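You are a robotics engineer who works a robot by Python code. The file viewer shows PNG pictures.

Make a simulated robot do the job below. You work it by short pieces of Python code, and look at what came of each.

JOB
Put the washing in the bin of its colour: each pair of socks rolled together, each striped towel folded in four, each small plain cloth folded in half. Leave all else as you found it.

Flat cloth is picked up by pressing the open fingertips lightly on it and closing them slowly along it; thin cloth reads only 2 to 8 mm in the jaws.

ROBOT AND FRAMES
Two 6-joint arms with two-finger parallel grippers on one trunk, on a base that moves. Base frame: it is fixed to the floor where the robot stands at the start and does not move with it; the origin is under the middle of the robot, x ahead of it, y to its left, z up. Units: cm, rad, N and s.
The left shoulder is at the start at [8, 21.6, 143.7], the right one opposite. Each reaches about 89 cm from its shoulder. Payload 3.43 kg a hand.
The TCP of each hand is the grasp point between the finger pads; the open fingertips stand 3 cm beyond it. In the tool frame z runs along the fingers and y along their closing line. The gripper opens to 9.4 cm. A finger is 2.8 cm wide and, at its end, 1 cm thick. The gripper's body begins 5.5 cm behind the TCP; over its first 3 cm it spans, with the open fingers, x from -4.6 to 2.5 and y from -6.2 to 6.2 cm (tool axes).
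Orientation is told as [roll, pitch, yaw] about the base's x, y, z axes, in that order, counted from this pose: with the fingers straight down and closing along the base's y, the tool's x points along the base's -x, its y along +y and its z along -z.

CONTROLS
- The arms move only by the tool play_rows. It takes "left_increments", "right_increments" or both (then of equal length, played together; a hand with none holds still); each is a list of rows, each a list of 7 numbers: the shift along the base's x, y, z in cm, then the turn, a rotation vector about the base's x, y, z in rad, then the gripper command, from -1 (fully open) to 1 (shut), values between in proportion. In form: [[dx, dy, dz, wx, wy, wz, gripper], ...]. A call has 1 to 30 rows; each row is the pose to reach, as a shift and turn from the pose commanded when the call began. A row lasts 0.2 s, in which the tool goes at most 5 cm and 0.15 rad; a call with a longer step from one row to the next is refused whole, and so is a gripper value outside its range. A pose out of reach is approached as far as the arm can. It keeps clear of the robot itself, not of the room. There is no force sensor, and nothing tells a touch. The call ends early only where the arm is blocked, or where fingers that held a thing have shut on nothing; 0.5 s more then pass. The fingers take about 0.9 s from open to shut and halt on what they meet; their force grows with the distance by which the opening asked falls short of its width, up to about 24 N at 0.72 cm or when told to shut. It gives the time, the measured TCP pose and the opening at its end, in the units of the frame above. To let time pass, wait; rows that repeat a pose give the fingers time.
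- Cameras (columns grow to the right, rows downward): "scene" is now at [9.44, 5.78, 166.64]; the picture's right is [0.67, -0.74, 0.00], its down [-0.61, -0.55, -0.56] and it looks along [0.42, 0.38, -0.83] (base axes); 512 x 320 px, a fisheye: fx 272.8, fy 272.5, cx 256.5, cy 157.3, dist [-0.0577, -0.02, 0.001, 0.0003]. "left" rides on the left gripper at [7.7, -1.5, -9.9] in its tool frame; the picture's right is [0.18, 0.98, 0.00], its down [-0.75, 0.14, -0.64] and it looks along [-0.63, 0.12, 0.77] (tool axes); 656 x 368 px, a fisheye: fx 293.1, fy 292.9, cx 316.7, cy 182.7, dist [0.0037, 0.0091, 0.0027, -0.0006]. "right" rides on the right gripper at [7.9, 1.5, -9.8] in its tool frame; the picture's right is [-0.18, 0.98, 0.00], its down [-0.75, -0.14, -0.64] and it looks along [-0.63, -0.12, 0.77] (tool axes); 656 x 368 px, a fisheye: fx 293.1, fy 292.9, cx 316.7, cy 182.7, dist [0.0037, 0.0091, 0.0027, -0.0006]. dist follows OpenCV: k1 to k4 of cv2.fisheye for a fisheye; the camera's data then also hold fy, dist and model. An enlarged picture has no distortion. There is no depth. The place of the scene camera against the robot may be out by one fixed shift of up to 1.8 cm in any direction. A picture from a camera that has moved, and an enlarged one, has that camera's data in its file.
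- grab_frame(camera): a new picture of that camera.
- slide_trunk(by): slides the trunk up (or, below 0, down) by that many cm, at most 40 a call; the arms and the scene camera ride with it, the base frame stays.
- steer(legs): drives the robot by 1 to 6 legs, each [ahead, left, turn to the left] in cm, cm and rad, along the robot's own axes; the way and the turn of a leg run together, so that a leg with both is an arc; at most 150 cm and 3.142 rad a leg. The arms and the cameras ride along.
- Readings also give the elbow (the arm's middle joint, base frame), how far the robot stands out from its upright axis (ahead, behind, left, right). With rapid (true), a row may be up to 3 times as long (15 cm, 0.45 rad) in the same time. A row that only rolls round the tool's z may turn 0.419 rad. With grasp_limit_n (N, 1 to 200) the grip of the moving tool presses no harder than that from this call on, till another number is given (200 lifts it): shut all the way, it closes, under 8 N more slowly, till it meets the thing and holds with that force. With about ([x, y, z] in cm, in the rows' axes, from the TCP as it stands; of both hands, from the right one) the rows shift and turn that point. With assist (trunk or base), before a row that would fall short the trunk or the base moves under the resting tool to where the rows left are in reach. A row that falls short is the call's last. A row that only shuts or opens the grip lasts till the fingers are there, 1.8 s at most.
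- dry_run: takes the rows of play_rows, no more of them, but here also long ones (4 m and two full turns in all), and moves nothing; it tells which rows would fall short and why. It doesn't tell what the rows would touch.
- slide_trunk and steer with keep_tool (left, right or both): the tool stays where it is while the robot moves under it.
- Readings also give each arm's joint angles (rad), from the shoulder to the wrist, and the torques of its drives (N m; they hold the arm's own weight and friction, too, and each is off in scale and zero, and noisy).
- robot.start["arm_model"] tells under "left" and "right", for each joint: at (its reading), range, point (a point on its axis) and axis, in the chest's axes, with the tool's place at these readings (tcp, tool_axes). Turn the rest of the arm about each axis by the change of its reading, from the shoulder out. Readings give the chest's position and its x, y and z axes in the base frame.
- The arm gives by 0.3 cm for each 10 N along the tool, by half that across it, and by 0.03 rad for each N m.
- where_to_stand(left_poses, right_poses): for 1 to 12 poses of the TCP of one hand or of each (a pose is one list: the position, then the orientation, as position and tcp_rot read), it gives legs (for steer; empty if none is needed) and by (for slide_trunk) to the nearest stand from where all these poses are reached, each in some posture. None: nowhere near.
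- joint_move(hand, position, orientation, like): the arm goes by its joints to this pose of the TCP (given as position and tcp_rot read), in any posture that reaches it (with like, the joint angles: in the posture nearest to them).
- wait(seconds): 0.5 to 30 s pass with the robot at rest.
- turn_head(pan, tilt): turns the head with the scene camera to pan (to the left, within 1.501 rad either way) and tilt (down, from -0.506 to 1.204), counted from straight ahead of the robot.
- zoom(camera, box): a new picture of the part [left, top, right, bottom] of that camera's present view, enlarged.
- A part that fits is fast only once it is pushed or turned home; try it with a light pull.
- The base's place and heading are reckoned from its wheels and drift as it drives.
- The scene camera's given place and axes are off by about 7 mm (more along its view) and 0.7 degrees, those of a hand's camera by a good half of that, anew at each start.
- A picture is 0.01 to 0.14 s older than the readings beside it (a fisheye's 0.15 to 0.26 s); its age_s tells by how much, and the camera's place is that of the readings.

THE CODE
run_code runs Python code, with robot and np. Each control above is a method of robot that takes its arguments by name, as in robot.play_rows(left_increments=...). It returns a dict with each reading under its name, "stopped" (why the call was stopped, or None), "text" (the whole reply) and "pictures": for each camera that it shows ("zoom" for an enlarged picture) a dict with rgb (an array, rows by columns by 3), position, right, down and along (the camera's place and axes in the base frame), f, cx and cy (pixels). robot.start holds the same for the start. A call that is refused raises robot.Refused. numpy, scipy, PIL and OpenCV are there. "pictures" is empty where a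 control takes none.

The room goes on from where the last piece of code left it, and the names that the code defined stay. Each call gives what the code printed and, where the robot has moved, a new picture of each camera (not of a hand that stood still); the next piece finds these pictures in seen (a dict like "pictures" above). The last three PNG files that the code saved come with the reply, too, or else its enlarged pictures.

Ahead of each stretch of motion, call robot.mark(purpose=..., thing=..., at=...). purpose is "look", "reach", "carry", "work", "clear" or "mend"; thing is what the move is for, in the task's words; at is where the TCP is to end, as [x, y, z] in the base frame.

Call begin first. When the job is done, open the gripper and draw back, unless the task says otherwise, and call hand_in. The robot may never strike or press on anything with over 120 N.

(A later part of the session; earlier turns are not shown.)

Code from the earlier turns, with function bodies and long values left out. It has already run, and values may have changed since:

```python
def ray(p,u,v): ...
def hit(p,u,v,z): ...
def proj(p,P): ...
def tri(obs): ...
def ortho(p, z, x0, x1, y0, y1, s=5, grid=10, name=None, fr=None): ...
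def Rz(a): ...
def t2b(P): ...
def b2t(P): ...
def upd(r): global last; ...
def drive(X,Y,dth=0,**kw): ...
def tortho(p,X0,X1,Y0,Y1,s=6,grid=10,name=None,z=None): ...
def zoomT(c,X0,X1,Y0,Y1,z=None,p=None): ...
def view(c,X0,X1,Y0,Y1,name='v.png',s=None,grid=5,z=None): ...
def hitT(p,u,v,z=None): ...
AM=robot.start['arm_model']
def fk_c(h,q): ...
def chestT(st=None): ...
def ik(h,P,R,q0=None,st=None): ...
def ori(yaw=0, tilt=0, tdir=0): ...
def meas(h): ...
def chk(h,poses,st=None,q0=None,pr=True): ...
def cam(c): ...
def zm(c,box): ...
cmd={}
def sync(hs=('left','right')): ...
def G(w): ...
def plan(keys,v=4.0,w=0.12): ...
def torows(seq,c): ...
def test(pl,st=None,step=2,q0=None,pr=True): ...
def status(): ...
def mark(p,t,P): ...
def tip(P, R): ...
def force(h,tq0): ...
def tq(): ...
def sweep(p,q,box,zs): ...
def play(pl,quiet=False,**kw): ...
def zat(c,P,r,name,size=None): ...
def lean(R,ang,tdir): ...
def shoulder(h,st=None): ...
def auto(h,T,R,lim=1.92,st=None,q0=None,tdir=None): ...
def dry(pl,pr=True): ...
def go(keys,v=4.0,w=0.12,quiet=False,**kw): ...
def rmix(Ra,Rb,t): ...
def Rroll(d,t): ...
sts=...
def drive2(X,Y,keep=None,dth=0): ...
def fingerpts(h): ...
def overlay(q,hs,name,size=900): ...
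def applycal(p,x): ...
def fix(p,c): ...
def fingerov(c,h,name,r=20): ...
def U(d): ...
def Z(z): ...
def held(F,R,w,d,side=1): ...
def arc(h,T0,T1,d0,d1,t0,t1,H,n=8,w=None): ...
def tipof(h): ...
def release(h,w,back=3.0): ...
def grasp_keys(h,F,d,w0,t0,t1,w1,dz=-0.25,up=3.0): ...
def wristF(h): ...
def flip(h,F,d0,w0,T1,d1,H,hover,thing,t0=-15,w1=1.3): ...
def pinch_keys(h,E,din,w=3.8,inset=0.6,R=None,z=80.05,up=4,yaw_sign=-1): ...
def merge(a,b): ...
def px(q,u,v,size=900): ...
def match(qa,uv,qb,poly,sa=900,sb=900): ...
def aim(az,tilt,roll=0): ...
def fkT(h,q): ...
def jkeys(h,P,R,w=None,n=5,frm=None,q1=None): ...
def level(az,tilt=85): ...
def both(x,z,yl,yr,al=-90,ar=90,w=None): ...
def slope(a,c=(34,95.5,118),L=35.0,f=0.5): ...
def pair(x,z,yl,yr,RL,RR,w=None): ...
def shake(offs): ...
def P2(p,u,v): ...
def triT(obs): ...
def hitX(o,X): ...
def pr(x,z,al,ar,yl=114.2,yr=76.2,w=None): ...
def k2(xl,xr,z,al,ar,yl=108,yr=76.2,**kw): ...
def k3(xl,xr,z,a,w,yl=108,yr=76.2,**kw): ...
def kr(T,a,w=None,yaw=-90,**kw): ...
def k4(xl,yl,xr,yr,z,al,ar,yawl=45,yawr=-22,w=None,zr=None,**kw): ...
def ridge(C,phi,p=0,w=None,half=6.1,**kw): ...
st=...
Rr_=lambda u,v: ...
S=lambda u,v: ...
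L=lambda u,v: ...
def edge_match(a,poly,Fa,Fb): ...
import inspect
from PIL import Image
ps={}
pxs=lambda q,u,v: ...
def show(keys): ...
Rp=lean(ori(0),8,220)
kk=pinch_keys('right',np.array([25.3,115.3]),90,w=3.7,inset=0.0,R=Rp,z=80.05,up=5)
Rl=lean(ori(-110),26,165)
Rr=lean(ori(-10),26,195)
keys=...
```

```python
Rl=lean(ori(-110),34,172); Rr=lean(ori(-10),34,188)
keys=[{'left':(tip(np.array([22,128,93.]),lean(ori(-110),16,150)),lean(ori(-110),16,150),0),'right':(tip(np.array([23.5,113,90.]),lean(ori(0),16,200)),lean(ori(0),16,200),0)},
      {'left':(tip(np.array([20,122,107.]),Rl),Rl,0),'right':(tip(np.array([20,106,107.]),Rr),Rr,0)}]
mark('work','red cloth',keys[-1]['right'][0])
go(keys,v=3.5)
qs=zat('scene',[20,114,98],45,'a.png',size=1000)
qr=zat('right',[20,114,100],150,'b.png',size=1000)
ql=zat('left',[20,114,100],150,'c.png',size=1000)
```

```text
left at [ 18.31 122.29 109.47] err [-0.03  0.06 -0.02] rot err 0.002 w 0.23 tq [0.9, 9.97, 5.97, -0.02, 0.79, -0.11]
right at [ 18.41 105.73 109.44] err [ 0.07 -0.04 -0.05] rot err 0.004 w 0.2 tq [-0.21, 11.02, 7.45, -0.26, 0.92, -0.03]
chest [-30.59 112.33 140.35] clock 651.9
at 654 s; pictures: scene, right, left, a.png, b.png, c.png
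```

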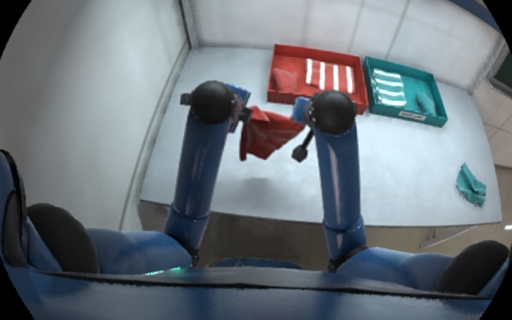

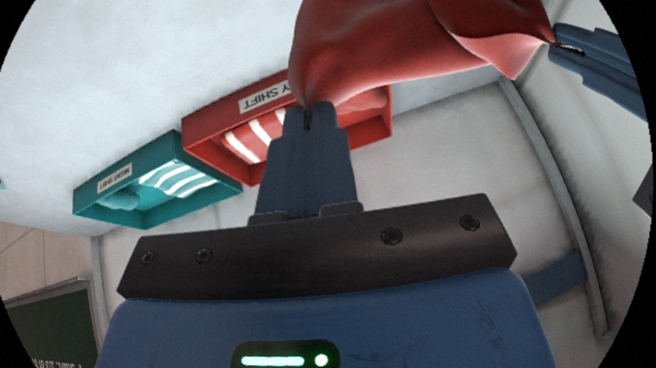

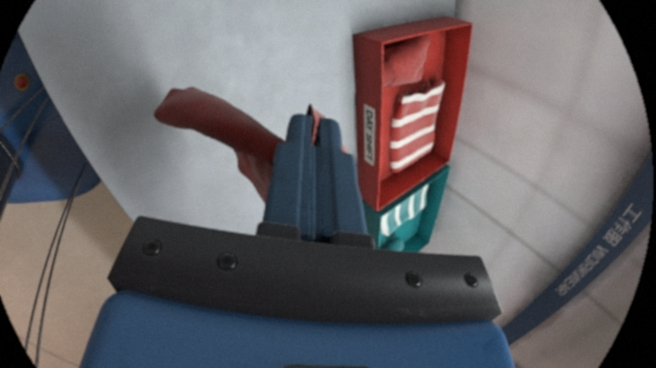

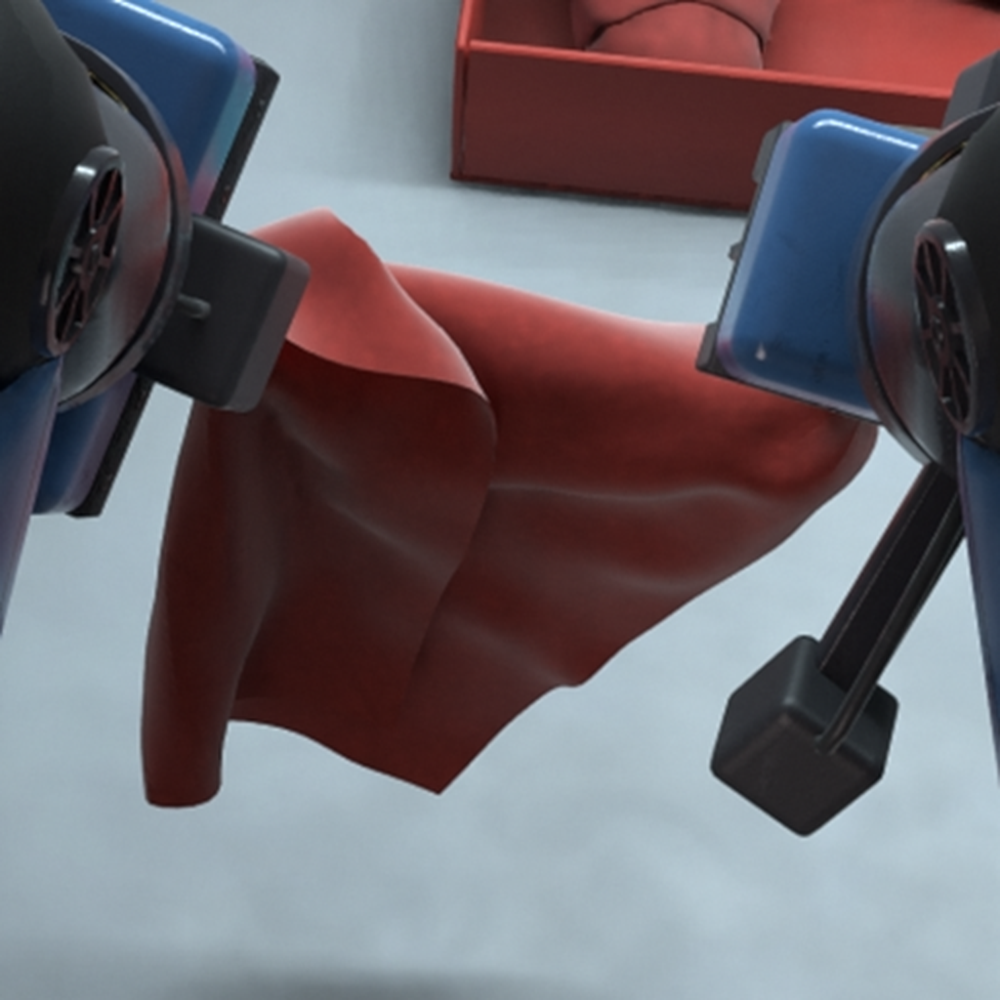

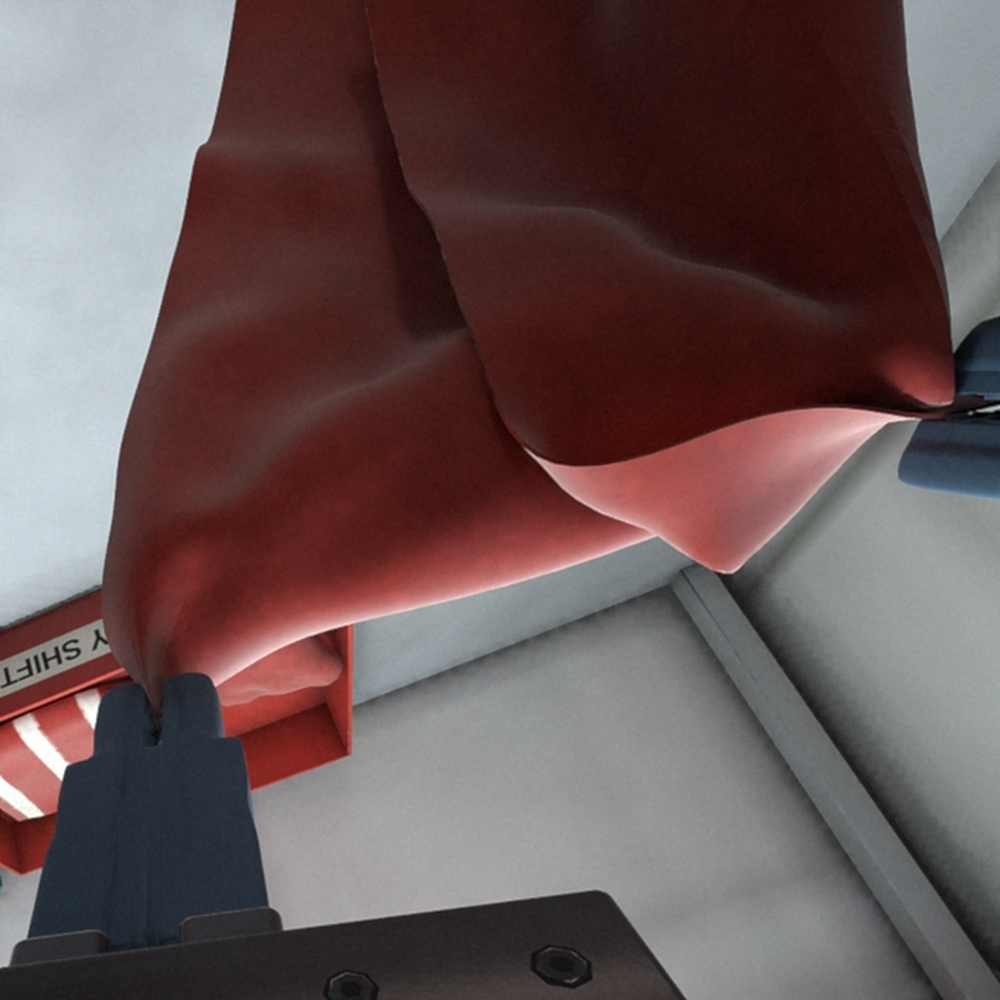

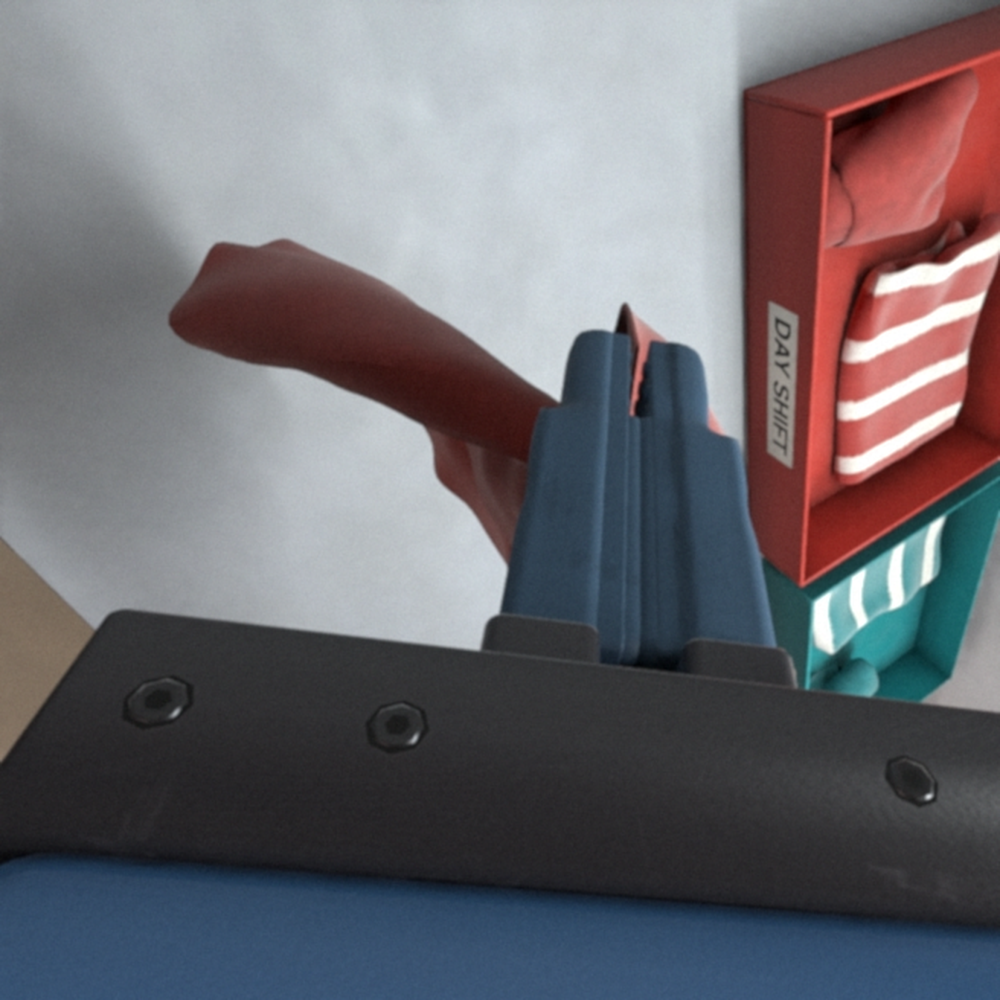

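```python
Rl=cmd['left'][1]
keys=[{'n':1,'left':(tip(np.array([20,122.,107.]),Rl),Rl,0)},{'left':(tip(np.array([20,125.5,107.]),Rl),Rl,0),'n':4}]
mark('work','red cloth',keys[-1]['left'][0])
pl=plan(keys); 
print(type(pl), pl.keys() if hasattr(pl,'keys') else len(pl))
dry(pl)
play(pl,grasp_limit_n=4)
qs=zat('scene',[20,115,98],45,'a.png',size=1000)
qr=zat('right',[20,116,100],150,'b.png',size=1000)
```

```text
<class 'dict'> dict_keys(['left'])
5 rows: every row is in reach
left at [ 18.28 125.81 109.45] err [-0.06  0.08 -0.04] rot err 0.002 w 0.19 tq [0.48, 8.79, 6.44, -0.09, 0.64, -0.09]
right at [ 18.33 105.73 109.51] err [-0.01 -0.04  0.02] rot err 0.004 w 0.2 tq [0.04, 10.75, 7.71, -0.34, 0.8, -0.03]
chest [-30.66 112.34 140.36] clock 655.5
at 656 s; pictures: scene, left, a.png, b.png
```

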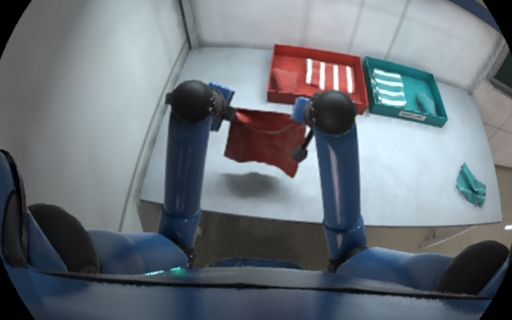

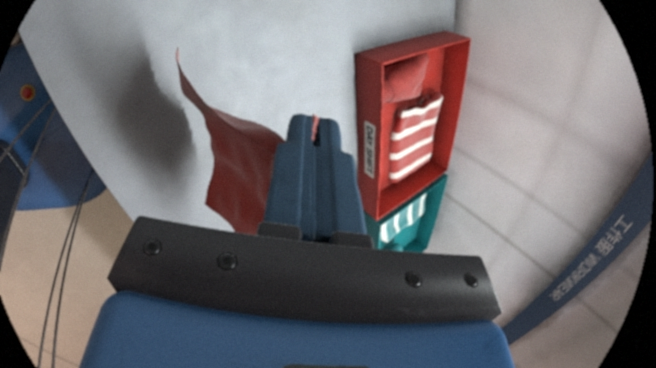

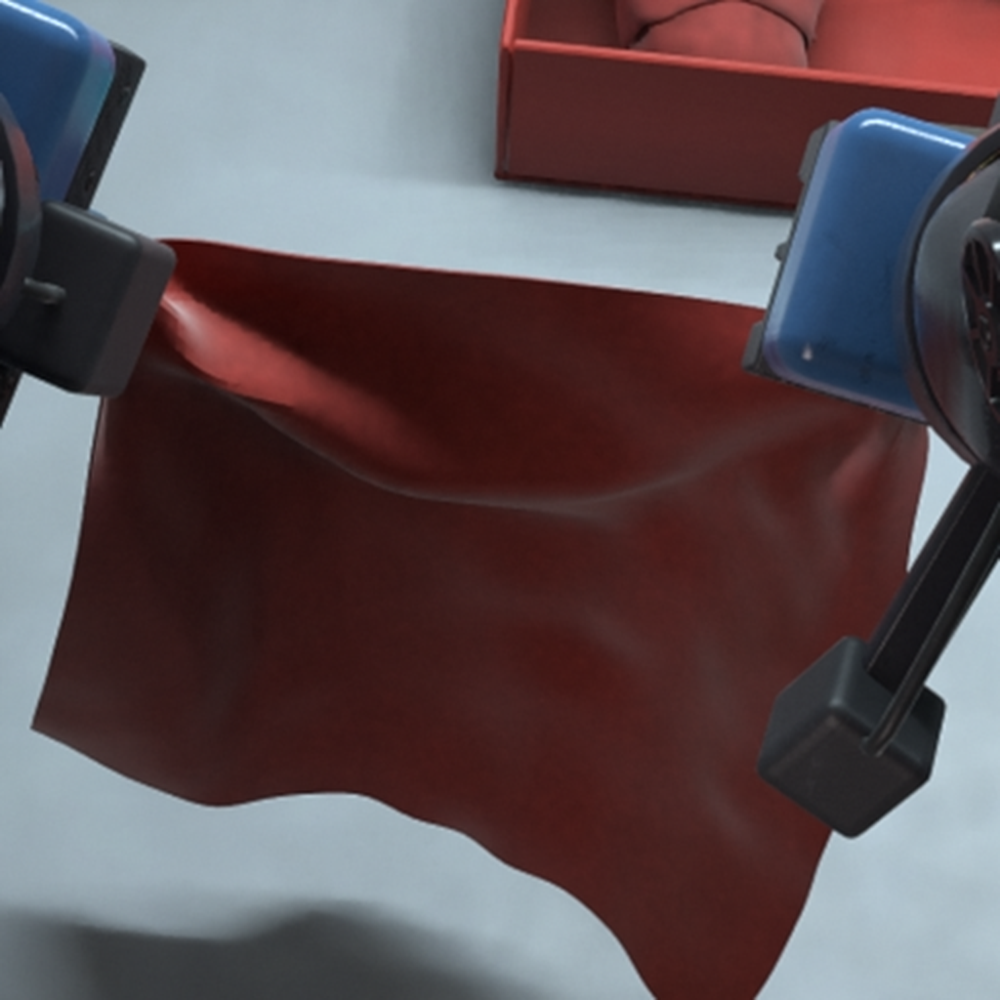

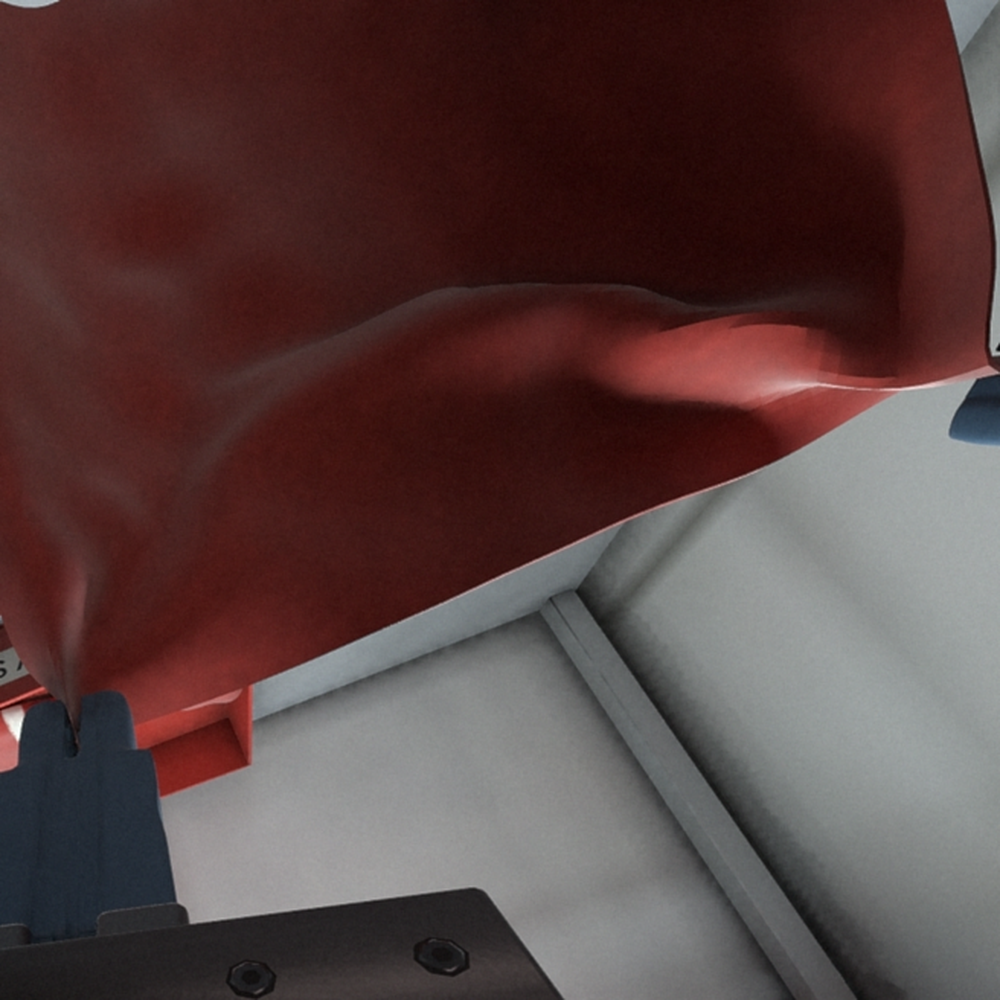

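```python
qs=zat('scene',[20,116,96],52,'a.png',size=1000)
for c,n in (('left','b.png'),('right','c.png')):
    p=cam(c); ps[c]=p
    Image.fromarray(p['rgb']).resize((1312,736),Image.LANCZOS).save(n)
```

```text
at 659 s; pictures: a.png, b.png, c.png
```

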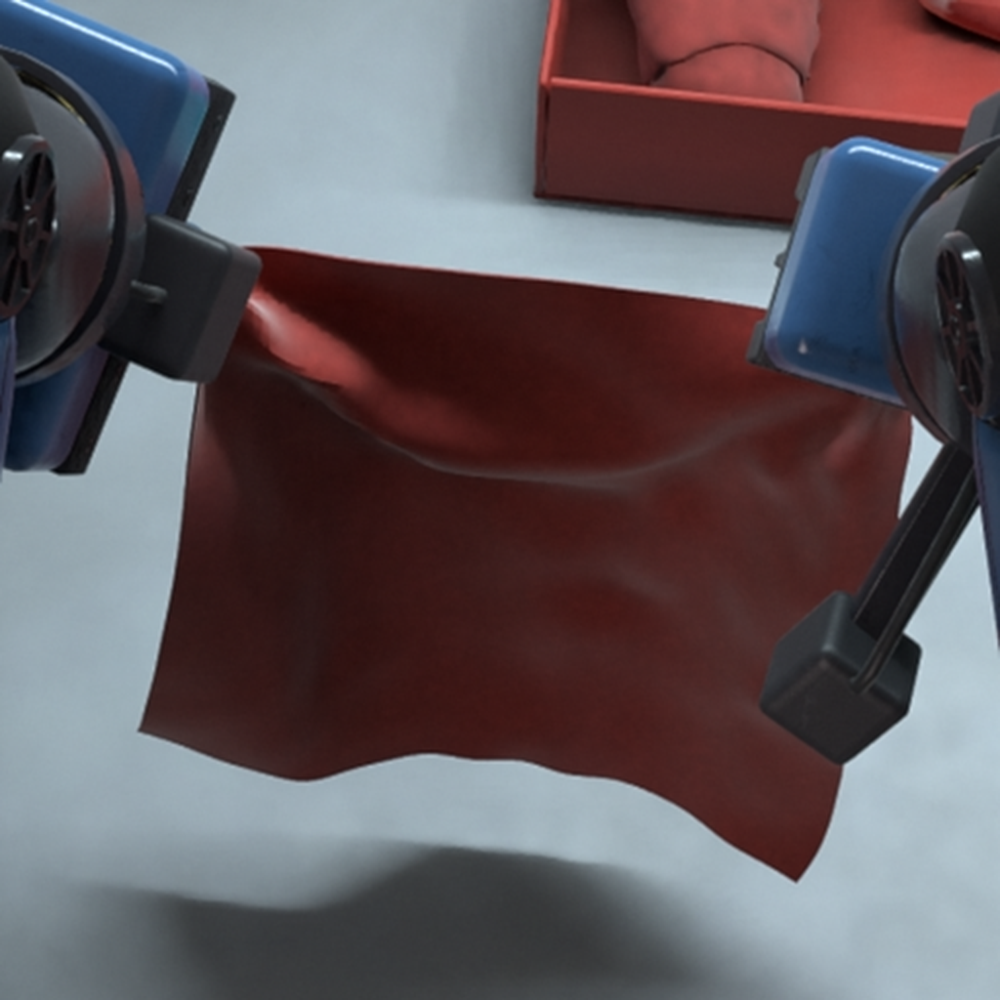

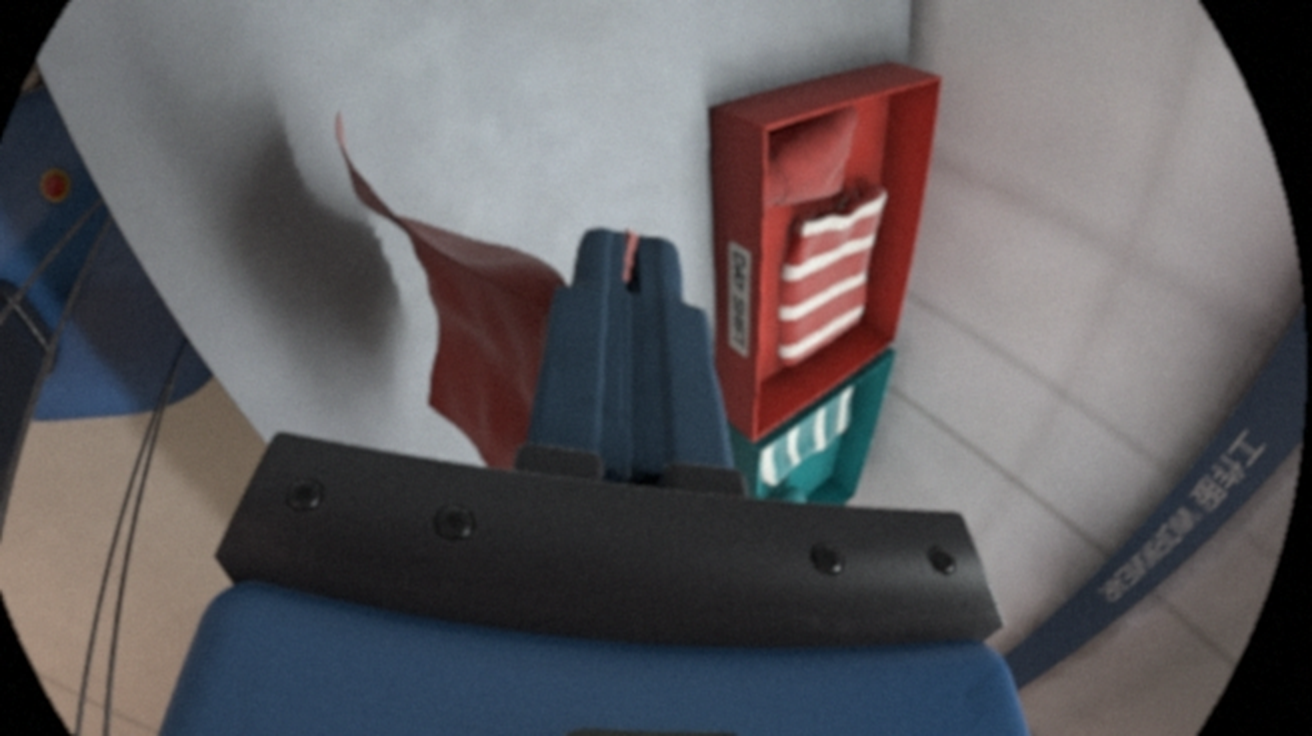

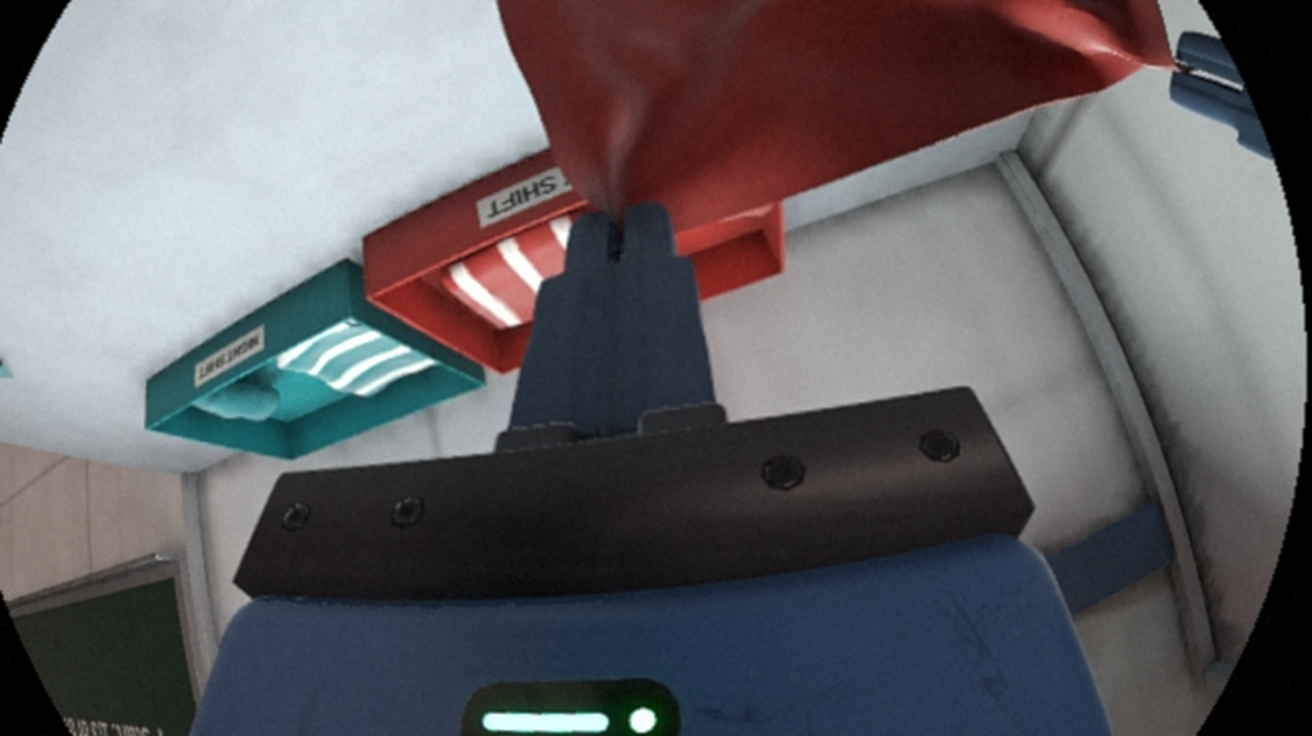

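```python
print('LL',triT([pxs(qs,139,731),P2(ps['left'],338,113)]))
print('LR',triT([pxs(qs,797,882),P2(ps['left'],430,402)]))
for uv in [(305,780),(430,754),(600,777)]:
    try: print(uv,edge_match)
    except Exception as e: print(e)
    break
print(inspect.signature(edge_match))
print(tipof('left'),tipof('right'))
print(robot.start['arm_model']['left'][5] if isinstance(robot.start['arm_model']['left'],list) else robot.start['arm_model']['left'].keys())
print(ik('left',*cmd['left']),ik('right',*cmd['right']))
```

```text
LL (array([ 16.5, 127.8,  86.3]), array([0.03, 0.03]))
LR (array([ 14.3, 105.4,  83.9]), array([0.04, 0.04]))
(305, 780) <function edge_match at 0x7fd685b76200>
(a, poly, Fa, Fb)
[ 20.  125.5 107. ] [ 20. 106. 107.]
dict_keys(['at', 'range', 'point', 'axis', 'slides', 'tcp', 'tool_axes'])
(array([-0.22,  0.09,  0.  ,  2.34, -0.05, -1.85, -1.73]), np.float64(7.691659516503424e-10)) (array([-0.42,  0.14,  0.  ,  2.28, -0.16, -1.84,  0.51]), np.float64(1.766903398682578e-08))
at 659 s; pictures: none, as the robot has not moved
```

```python
print(st, sts)
print(AM['left']['range'] if 'left' in AM else AM.keys())
import dis
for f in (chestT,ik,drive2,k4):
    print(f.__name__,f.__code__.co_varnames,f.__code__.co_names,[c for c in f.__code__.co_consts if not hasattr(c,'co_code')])
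view('scene',40,78,72,122,'a.png',z=82.5)
```

```text
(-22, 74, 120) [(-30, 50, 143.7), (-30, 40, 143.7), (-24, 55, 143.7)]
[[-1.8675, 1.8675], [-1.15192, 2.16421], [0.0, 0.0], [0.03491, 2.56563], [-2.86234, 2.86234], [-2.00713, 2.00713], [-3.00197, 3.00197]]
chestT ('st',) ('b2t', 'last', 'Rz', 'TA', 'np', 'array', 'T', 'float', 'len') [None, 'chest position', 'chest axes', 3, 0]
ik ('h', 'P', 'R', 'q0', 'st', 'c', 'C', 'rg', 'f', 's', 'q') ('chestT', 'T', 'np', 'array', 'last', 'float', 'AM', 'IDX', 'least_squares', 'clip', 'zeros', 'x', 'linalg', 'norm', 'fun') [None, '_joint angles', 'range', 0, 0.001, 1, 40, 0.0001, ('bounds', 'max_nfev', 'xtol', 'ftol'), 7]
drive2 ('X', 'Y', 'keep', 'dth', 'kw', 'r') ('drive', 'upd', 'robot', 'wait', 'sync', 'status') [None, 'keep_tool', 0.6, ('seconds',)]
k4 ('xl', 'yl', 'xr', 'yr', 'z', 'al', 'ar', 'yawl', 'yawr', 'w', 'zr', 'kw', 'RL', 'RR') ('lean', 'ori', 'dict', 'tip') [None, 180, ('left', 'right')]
at 659 s; pictures: a.png
```

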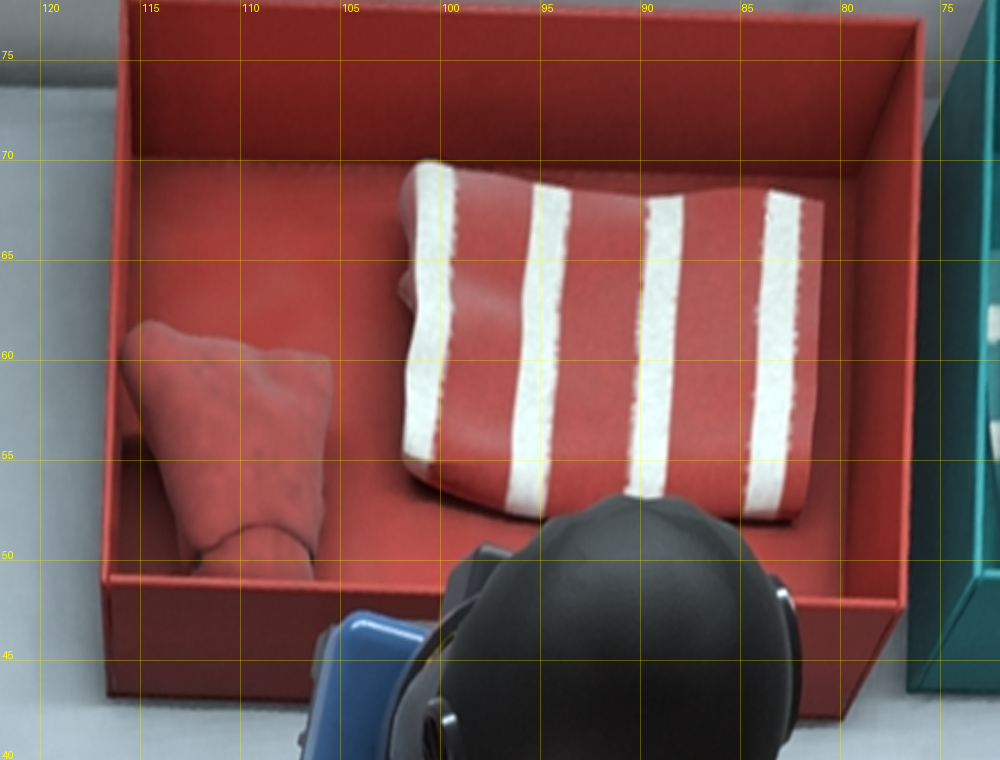

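```python
qs2=zat('scene',[61,92,82.5],28,'a.png',size=1000)
ql2=zat('left',[61,92,82.5],60,'b.png',size=1000)
def chk(keys,st):
    out=[]
    for k_ in keys:
        s=''
        for h in ('left','right'):
            if h in k_:
                q,e=ik(h,k_[h][0],k_[h][1],st=st)
                s+=f"{h[0]} e{e:.2f} q4 {q[3]:.2f} q6 {q[5]:.2f} q7 {q[6]:.2f}| "
        print('   ',s)
K=[k4(45,101.3,45,81.8,113,56,56,-110,-10),k4(59,101.3,59,81.8,107,56,56,-110,-10),k4(68,101.3,68,81.8,96,58,58,-110,-10),k4(63,101.3,63,81.8,89,50,48,-110,-10),k4(57.5,101.3,56,81.8,85,42,32,-110,-10)]
for zc in (125,130,135,140):
    print(zc); chk(K,(-22,92,zc))
```

```text
125
    l e0.00 q4 2.06 q6 -1.76 q7 -1.80| r e0.00 q4 2.07 q6 -1.76 q7 0.29| 
    l e0.00 q4 1.49 q6 -1.32 q7 -1.74| r e0.00 q4 1.50 q6 -1.32 q7 0.34| 
    l e0.00 q4 0.81 q6 -0.76 q7 -1.64| r e0.00 q4 0.83 q6 -0.76 q7 0.43| 
    l e0.00 q4 0.96 q6 -0.90 q7 -1.66| r e0.00 q4 0.95 q6 -0.93 q7 0.41| 
    l e0.00 q4 1.13 q6 -1.08 q7 -1.68| r e0.00 q4 1.09 q6 -1.27 q7 0.37| 
130
    l e0.00 q4 2.06 q6 -1.64 q7 -1.77| r e0.00 q4 2.07 q6 -1.64 q7 0.32| 
    l e0.00 q4 1.45 q6 -1.21 q7 -1.72| r e0.00 q4 1.46 q6 -1.22 q7 0.36| 
    l e0.00 q4 0.64 q6 -0.60 q7 -1.57| r e0.00 q4 0.66 q6 -0.61 q7 0.50| 
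    l e0.00 q4 0.79 q6 -0.74 q7 -1.61| r e0.00 q4 0.78 q6 -0.77 q7 0.45| 
    l e0.00 q4 0.99 q6 -0.93 q7 -1.65| r e0.00 q4 0.96 q6 -1.13 q7 0.39| 
135
    l e0.00 q4 2.03 q6 -1.51 q7 -1.73| r e0.00 q4 2.04 q6 -1.51 q7 0.35| 
    l e0.00 q4 1.40 q6 -1.10 q7 -1.70| r e0.00 q4 1.41 q6 -1.10 q7 0.38| 
    l e0.24 q4 0.22 q6 -0.33 q7 -1.31| r e0.09 q4 0.22 q6 -0.32 q7 0.75| 
    l e0.00 q4 0.50 q6 -0.52 q7 -1.51| r e0.00 q4 0.49 q6 -0.55 q7 0.53| 
    l e0.00 q4 0.78 q6 -0.76 q7 -1.60| r e0.00 q4 0.76 q6 -0.95 q7 0.41| 
140
    l e0.00 q4 1.98 q6 -1.37 q7 -1.70| r e0.00 q4 1.99 q6 -1.37 q7 0.38| 
    l e0.00 q4 1.31 q6 -0.97 q7 -1.66| r e0.00 q4 1.32 q6 -0.98 q7 0.41| 
    l e2.31 q4 0.22 q6 -0.26 q7 -1.20| r e2.17 q4 0.22 q6 -0.26 q7 0.86| 
    l e1.75 q4 0.22 q6 -0.32 q7 -1.31| r e1.74 q4 0.22 q6 -0.35 q7 0.68| 
    l e0.00 q4 0.28 q6 -0.44 q7 -1.44| r e0.00 q4 0.27 q6 -0.63 q7 0.48|
at 659 s; pictures: a.png, b.png
```

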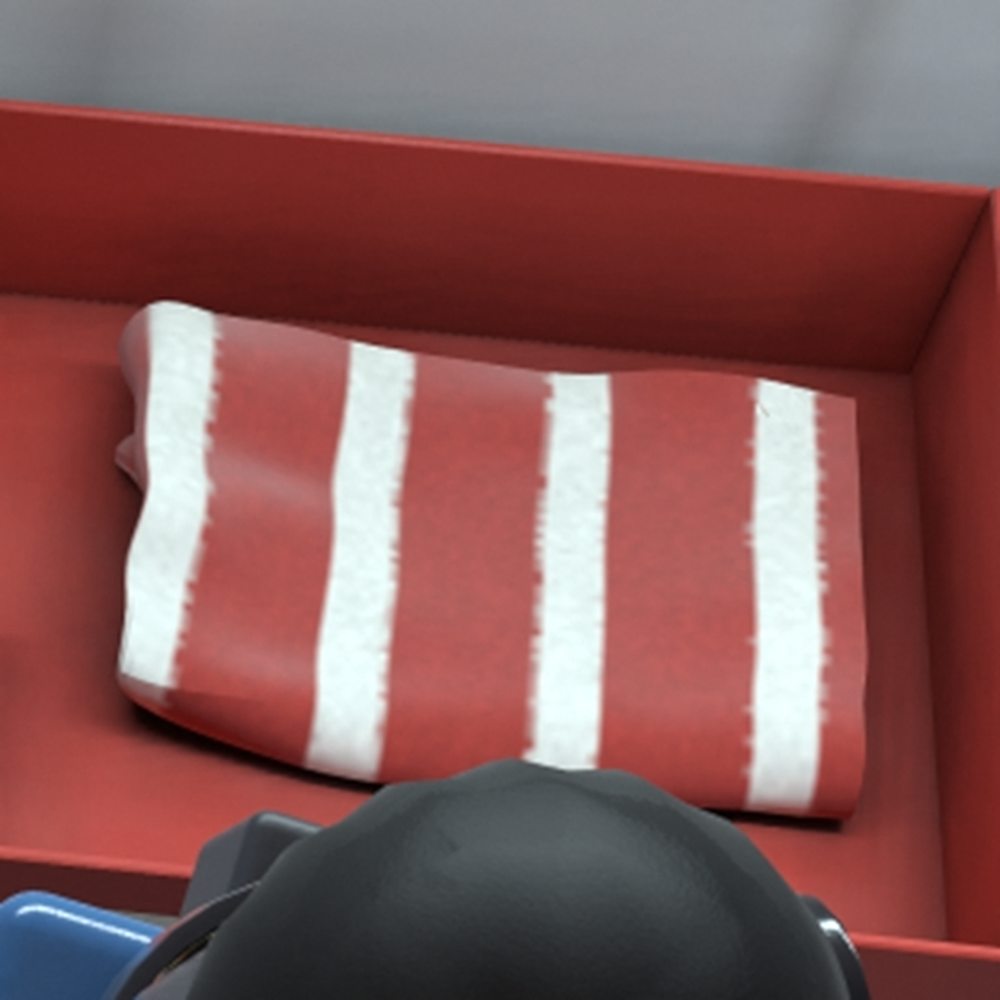

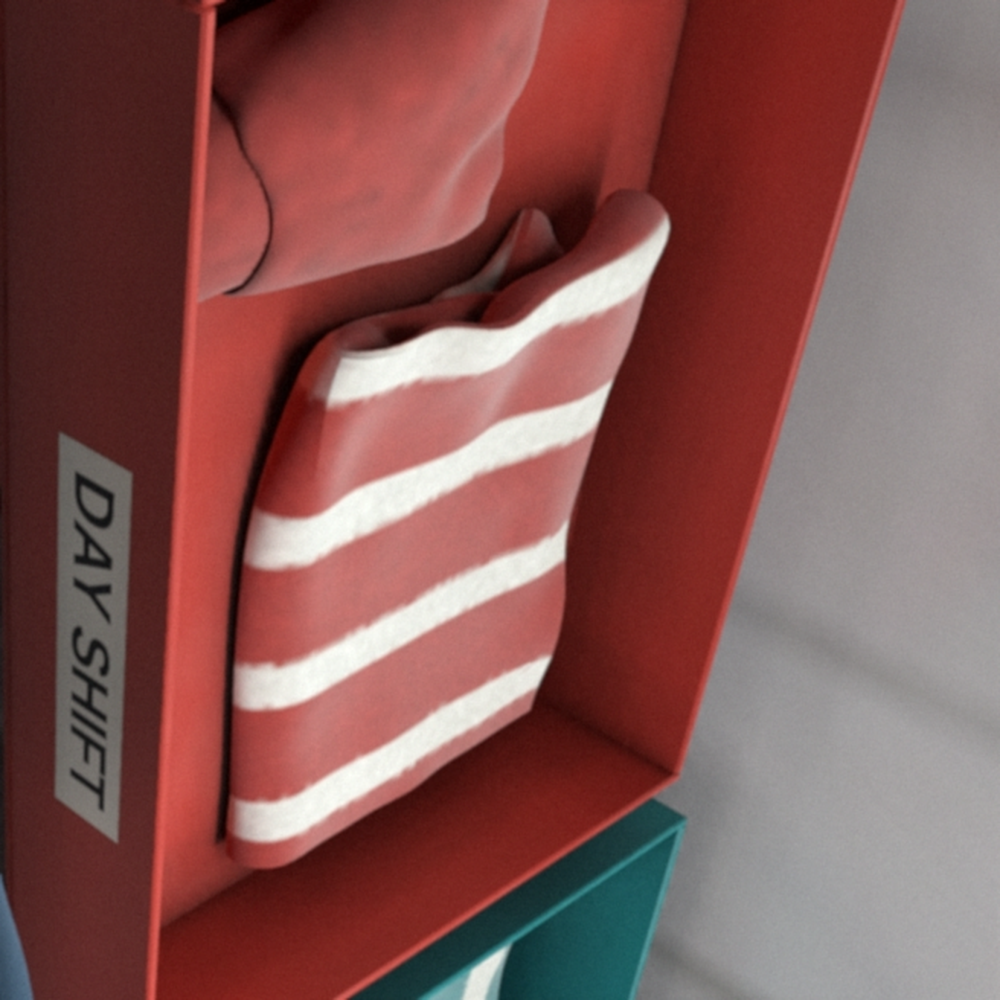

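```python
for nm,a,b in [('far right',(855,398),(531,712)),('near left stripe',(122,668),(340,357)),('far left',(160,301),(668,225)),('s2 far',(415,353),(598,425)),('s3 far',(610,375),(565,560)),('s4 near',(815,812),(232,835)),('s4 far',(758,380),(552,657))]:
    print(nm,triT([pxs(qs2,*a),pxs(ql2,*b)]))
```

```text
far right (array([67.6, 80.9, 82.6]), array([0.14, 0.14]))
near left stripe (array([ 55.3, 101.7,  82.5]), array([0.15, 0.15]))
far left (array([ 68.4, 101. ,  83.6]), array([0.12, 0.12]))
s2 far (array([68.1, 93.5, 82.7]), array([0.09, 0.09]))
s3 far (array([67.9, 87.8, 82.6]), array([0.1, 0.1]))
s4 near (array([53.4, 82.4, 81.1]), array([0.11, 0.11]))
s4 far (array([67.7, 83.7, 83. ]), array([0.11, 0.11]))
at 659 s; pictures: none, as the robot has not moved
```

```python
mark('carry','red cloth',np.array([56.,101.5,109]))
drive2(-22,92.3)
print(tipof('left'),tipof('right'))
TL,TR=tipof('left'),tipof('right')
K=[k4(36,102.5,36,83,113,48,48,-110,-10,w=0,zr=114.5),k4(50,101.5,50,82,116.5,56,56,-110,-10,w=0,zr=118.5),k4(59,101.5,59.5,82,116,56,56,-110,-10,w=0,zr=118)]
pl=plan(K,v=3.0); dry(pl)
```

```text
left at [ 27.66 105.62 109.49] err [0. 0. 0.] rot err 0.000 w 0.19 tq [0.37, 9.19, 6.19, -0.07, 0.7, -0.05]
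right at [ 27.59  85.59 109.51] err [0. 0. 0.] rot err 0.000 w 0.2 tq [0.13, 10.48, 7.56, -0.31, 0.84, -0.03]
chest [-21.36  92.46 140.36] clock 661.7
[ 29.32 105.38 107.  ] [ 29.24  85.82 107.02]
12 rows: every row is in reach
at 662 s; pictures: scene, right, left
```

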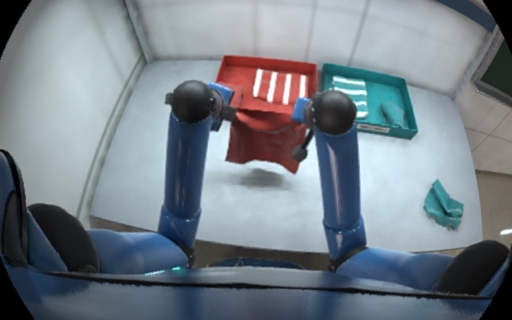

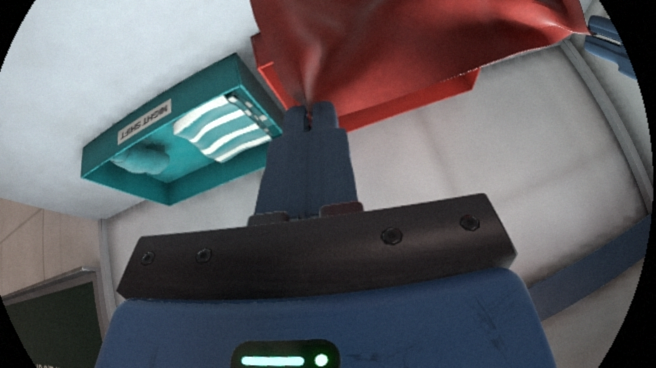

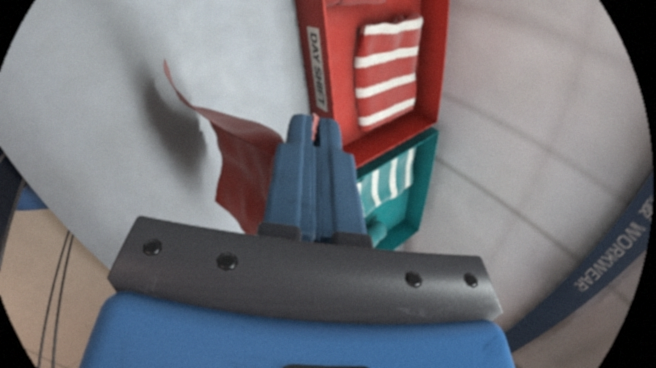

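```python
mark('carry','red cloth',K[-1]['left'][0]-np.array([0,0,10]))
play(pl,quiet=True,grasp_limit_n=200)
upd(robot.slide_trunk(by=-10)); upd(robot.wait(seconds=0.6)); sync(); status()
qs=zat('scene',[58,92,92],48,'a.png',size=1000)
for c,n in (('left','b.png'),):
    p=cam(c); ps[c]=p
    Image.fromarray(p['rgb']).resize((1312,736),Image.LANCZOS).save(n)
print(tipof('left'),tipof('right'))
```

```text
left at [ 56.58 101.39 107.66] err [0. 0. 0.] rot err 0.000 w 0.19 tq [0.49, 19.68, 7.5, -0.19, 1.05, -0.06]
right at [ 57.06  81.95 109.62] err [0. 0. 0.] rot err 0.000 w 0.2 tq [0.09, 20.86, 9.31, -0.34, 1.28, -0.04]
chest [-21.36  92.47 130.45] clock 668.3
[ 59.06 101.39 105.97] [ 59.55  81.95 107.95]
at 668 s; pictures: scene, right, left, a.png, b.png
```

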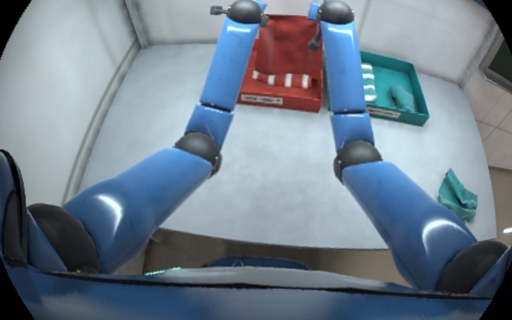

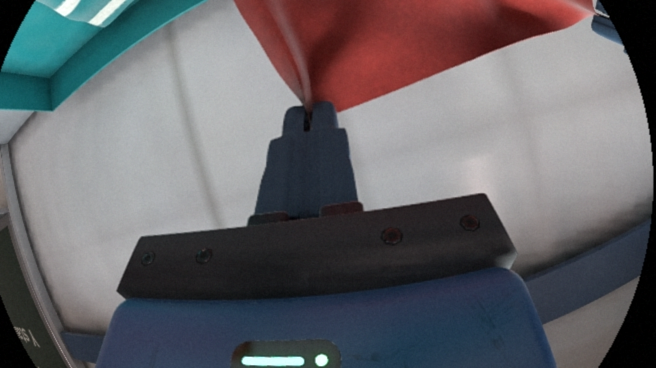

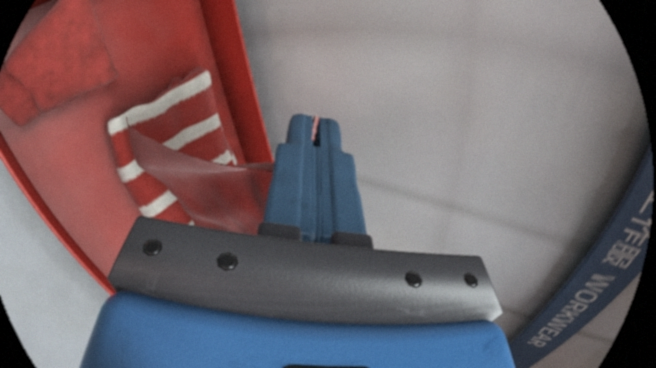

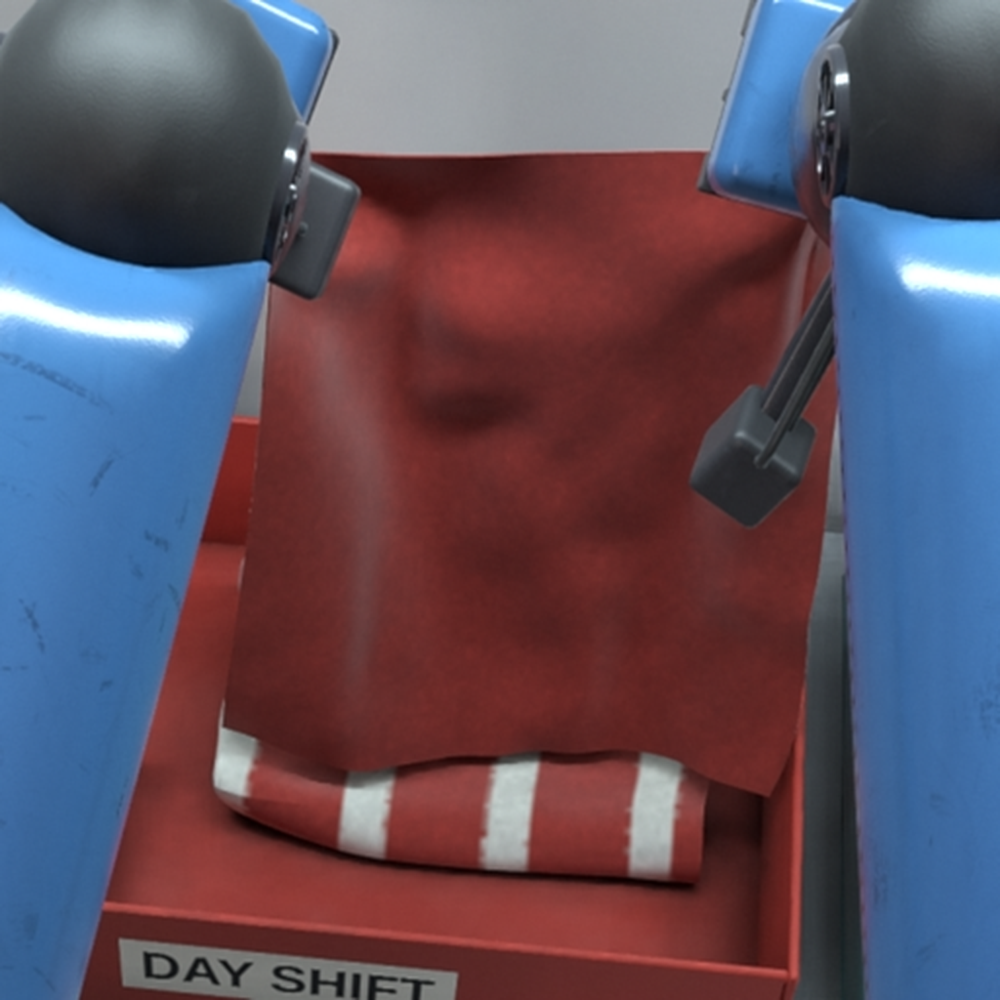

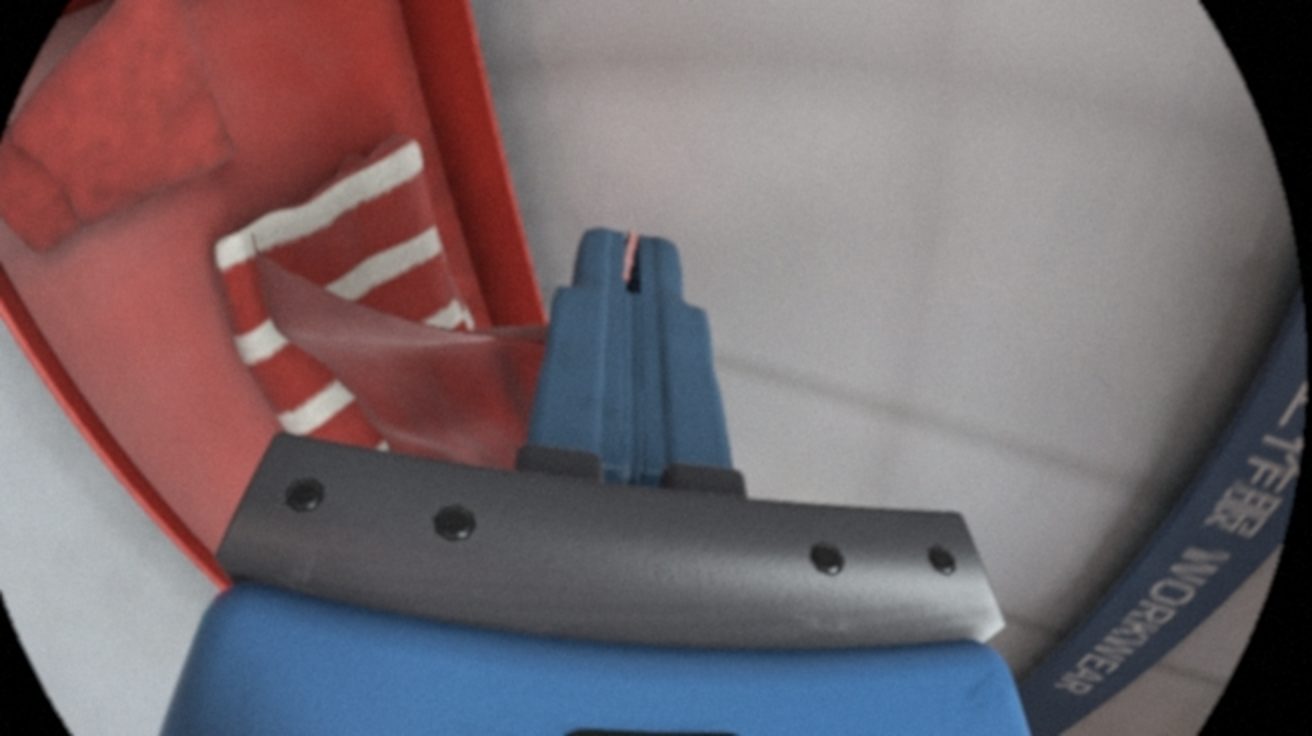

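```python
status()
print('LL',triT([pxs(qs,224,727),P2(ps['left'],253,235)]))
for z_ in (84,85,86):
    print(z_,hitT(*pxs(qs,770,797),z=z_),hitT(*pxs(qs,540,752),z=z_),hitT(*pxs(qs,345,773),z=z_))
print('towel right near',hitT(*pxs(qs,700,880),z=81.1),'rim corner',hitT(*pxs(qs,797,975),z=87.1), 'floor edge',hitT(*pxs(qs,762,900),z=80.3))
```

```text
left at [ 56.58 101.39 107.66] err [0. 0. 0.] rot err 0.000 w 0.19 tq [0.49, 19.68, 7.5, -0.19, 1.05, -0.06]
right at [ 57.06  81.95 109.62] err [0. 0. 0.] rot err 0.000 w 0.2 tq [0.09, 20.86, 9.31, -0.34, 1.28, -0.04]
chest [-21.36  92.47 130.45] clock 668.3
LL (array([ 57.1, 101.4,  84.2]), array([0.03, 0.03]))
84 [55.58 79.   84.  ] [57.16 88.37 84.  ] [55.28 96.26 84.  ]
85 [54.61 79.22 85.  ] [56.16 88.45 85.  ] [54.31 96.22 85.  ]
86 [53.63 79.44 86.  ] [55.17 88.53 86.  ] [53.33 96.18 86.  ]
towel right near [53.58 81.3  81.1 ] rim corner [43.92 78.79 87.1 ] floor edge [53.46 78.59 80.3 ]
at 668 s; pictures: none, as the robot has not moved
```

```python
K=[k4(58.2,103.2,58.9,83.7,105.0,56,56,-110,-10,w=0,zr=107.0,n=3),
   k4(60.6,103.2,61.2,83.7,102.6,56,56,-110,-10,w=0,zr=104.6,n=3),
   k4(64.8,103.2,65.3,83.7,98.6,56,56,-110,-10,w=0,zr=100.6,n=3),
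   k4(68.0,103.2,68.4,83.7,94.0,57,57,-110,-10,w=0,zr=96.0,n=3)]
mark('work','red cloth',K[-1]['left'][0])
go(K)
qs=zat('scene',[61,92,86],42,'a.png',size=1000)
ql=zat('left',[61,98,84],130,'b.png',size=1000)
qr=zat('right',[61,86,84],130,'c.png',size=1000)
```

```text
left at [ 65.47 103.2   95.67] err [-0.01 -0.    0.04] rot err 0.006 w 0.19 tq [0.41, 22.07, 8.42, -0.09, 0.92, -0.09]
right at [65.87 83.73 97.64] err [-0.01  0.03  0.01] rot err 0.003 w 0.2 tq [0.02, 23.62, 10.5, -0.27, 1.08, -0.09]
chest [-21.39  92.48 130.45] clock 671.3
outside right [ 243.2  -158.58]
at 671 s; pictures: scene, right, left, a.png, b.png, c.png
```

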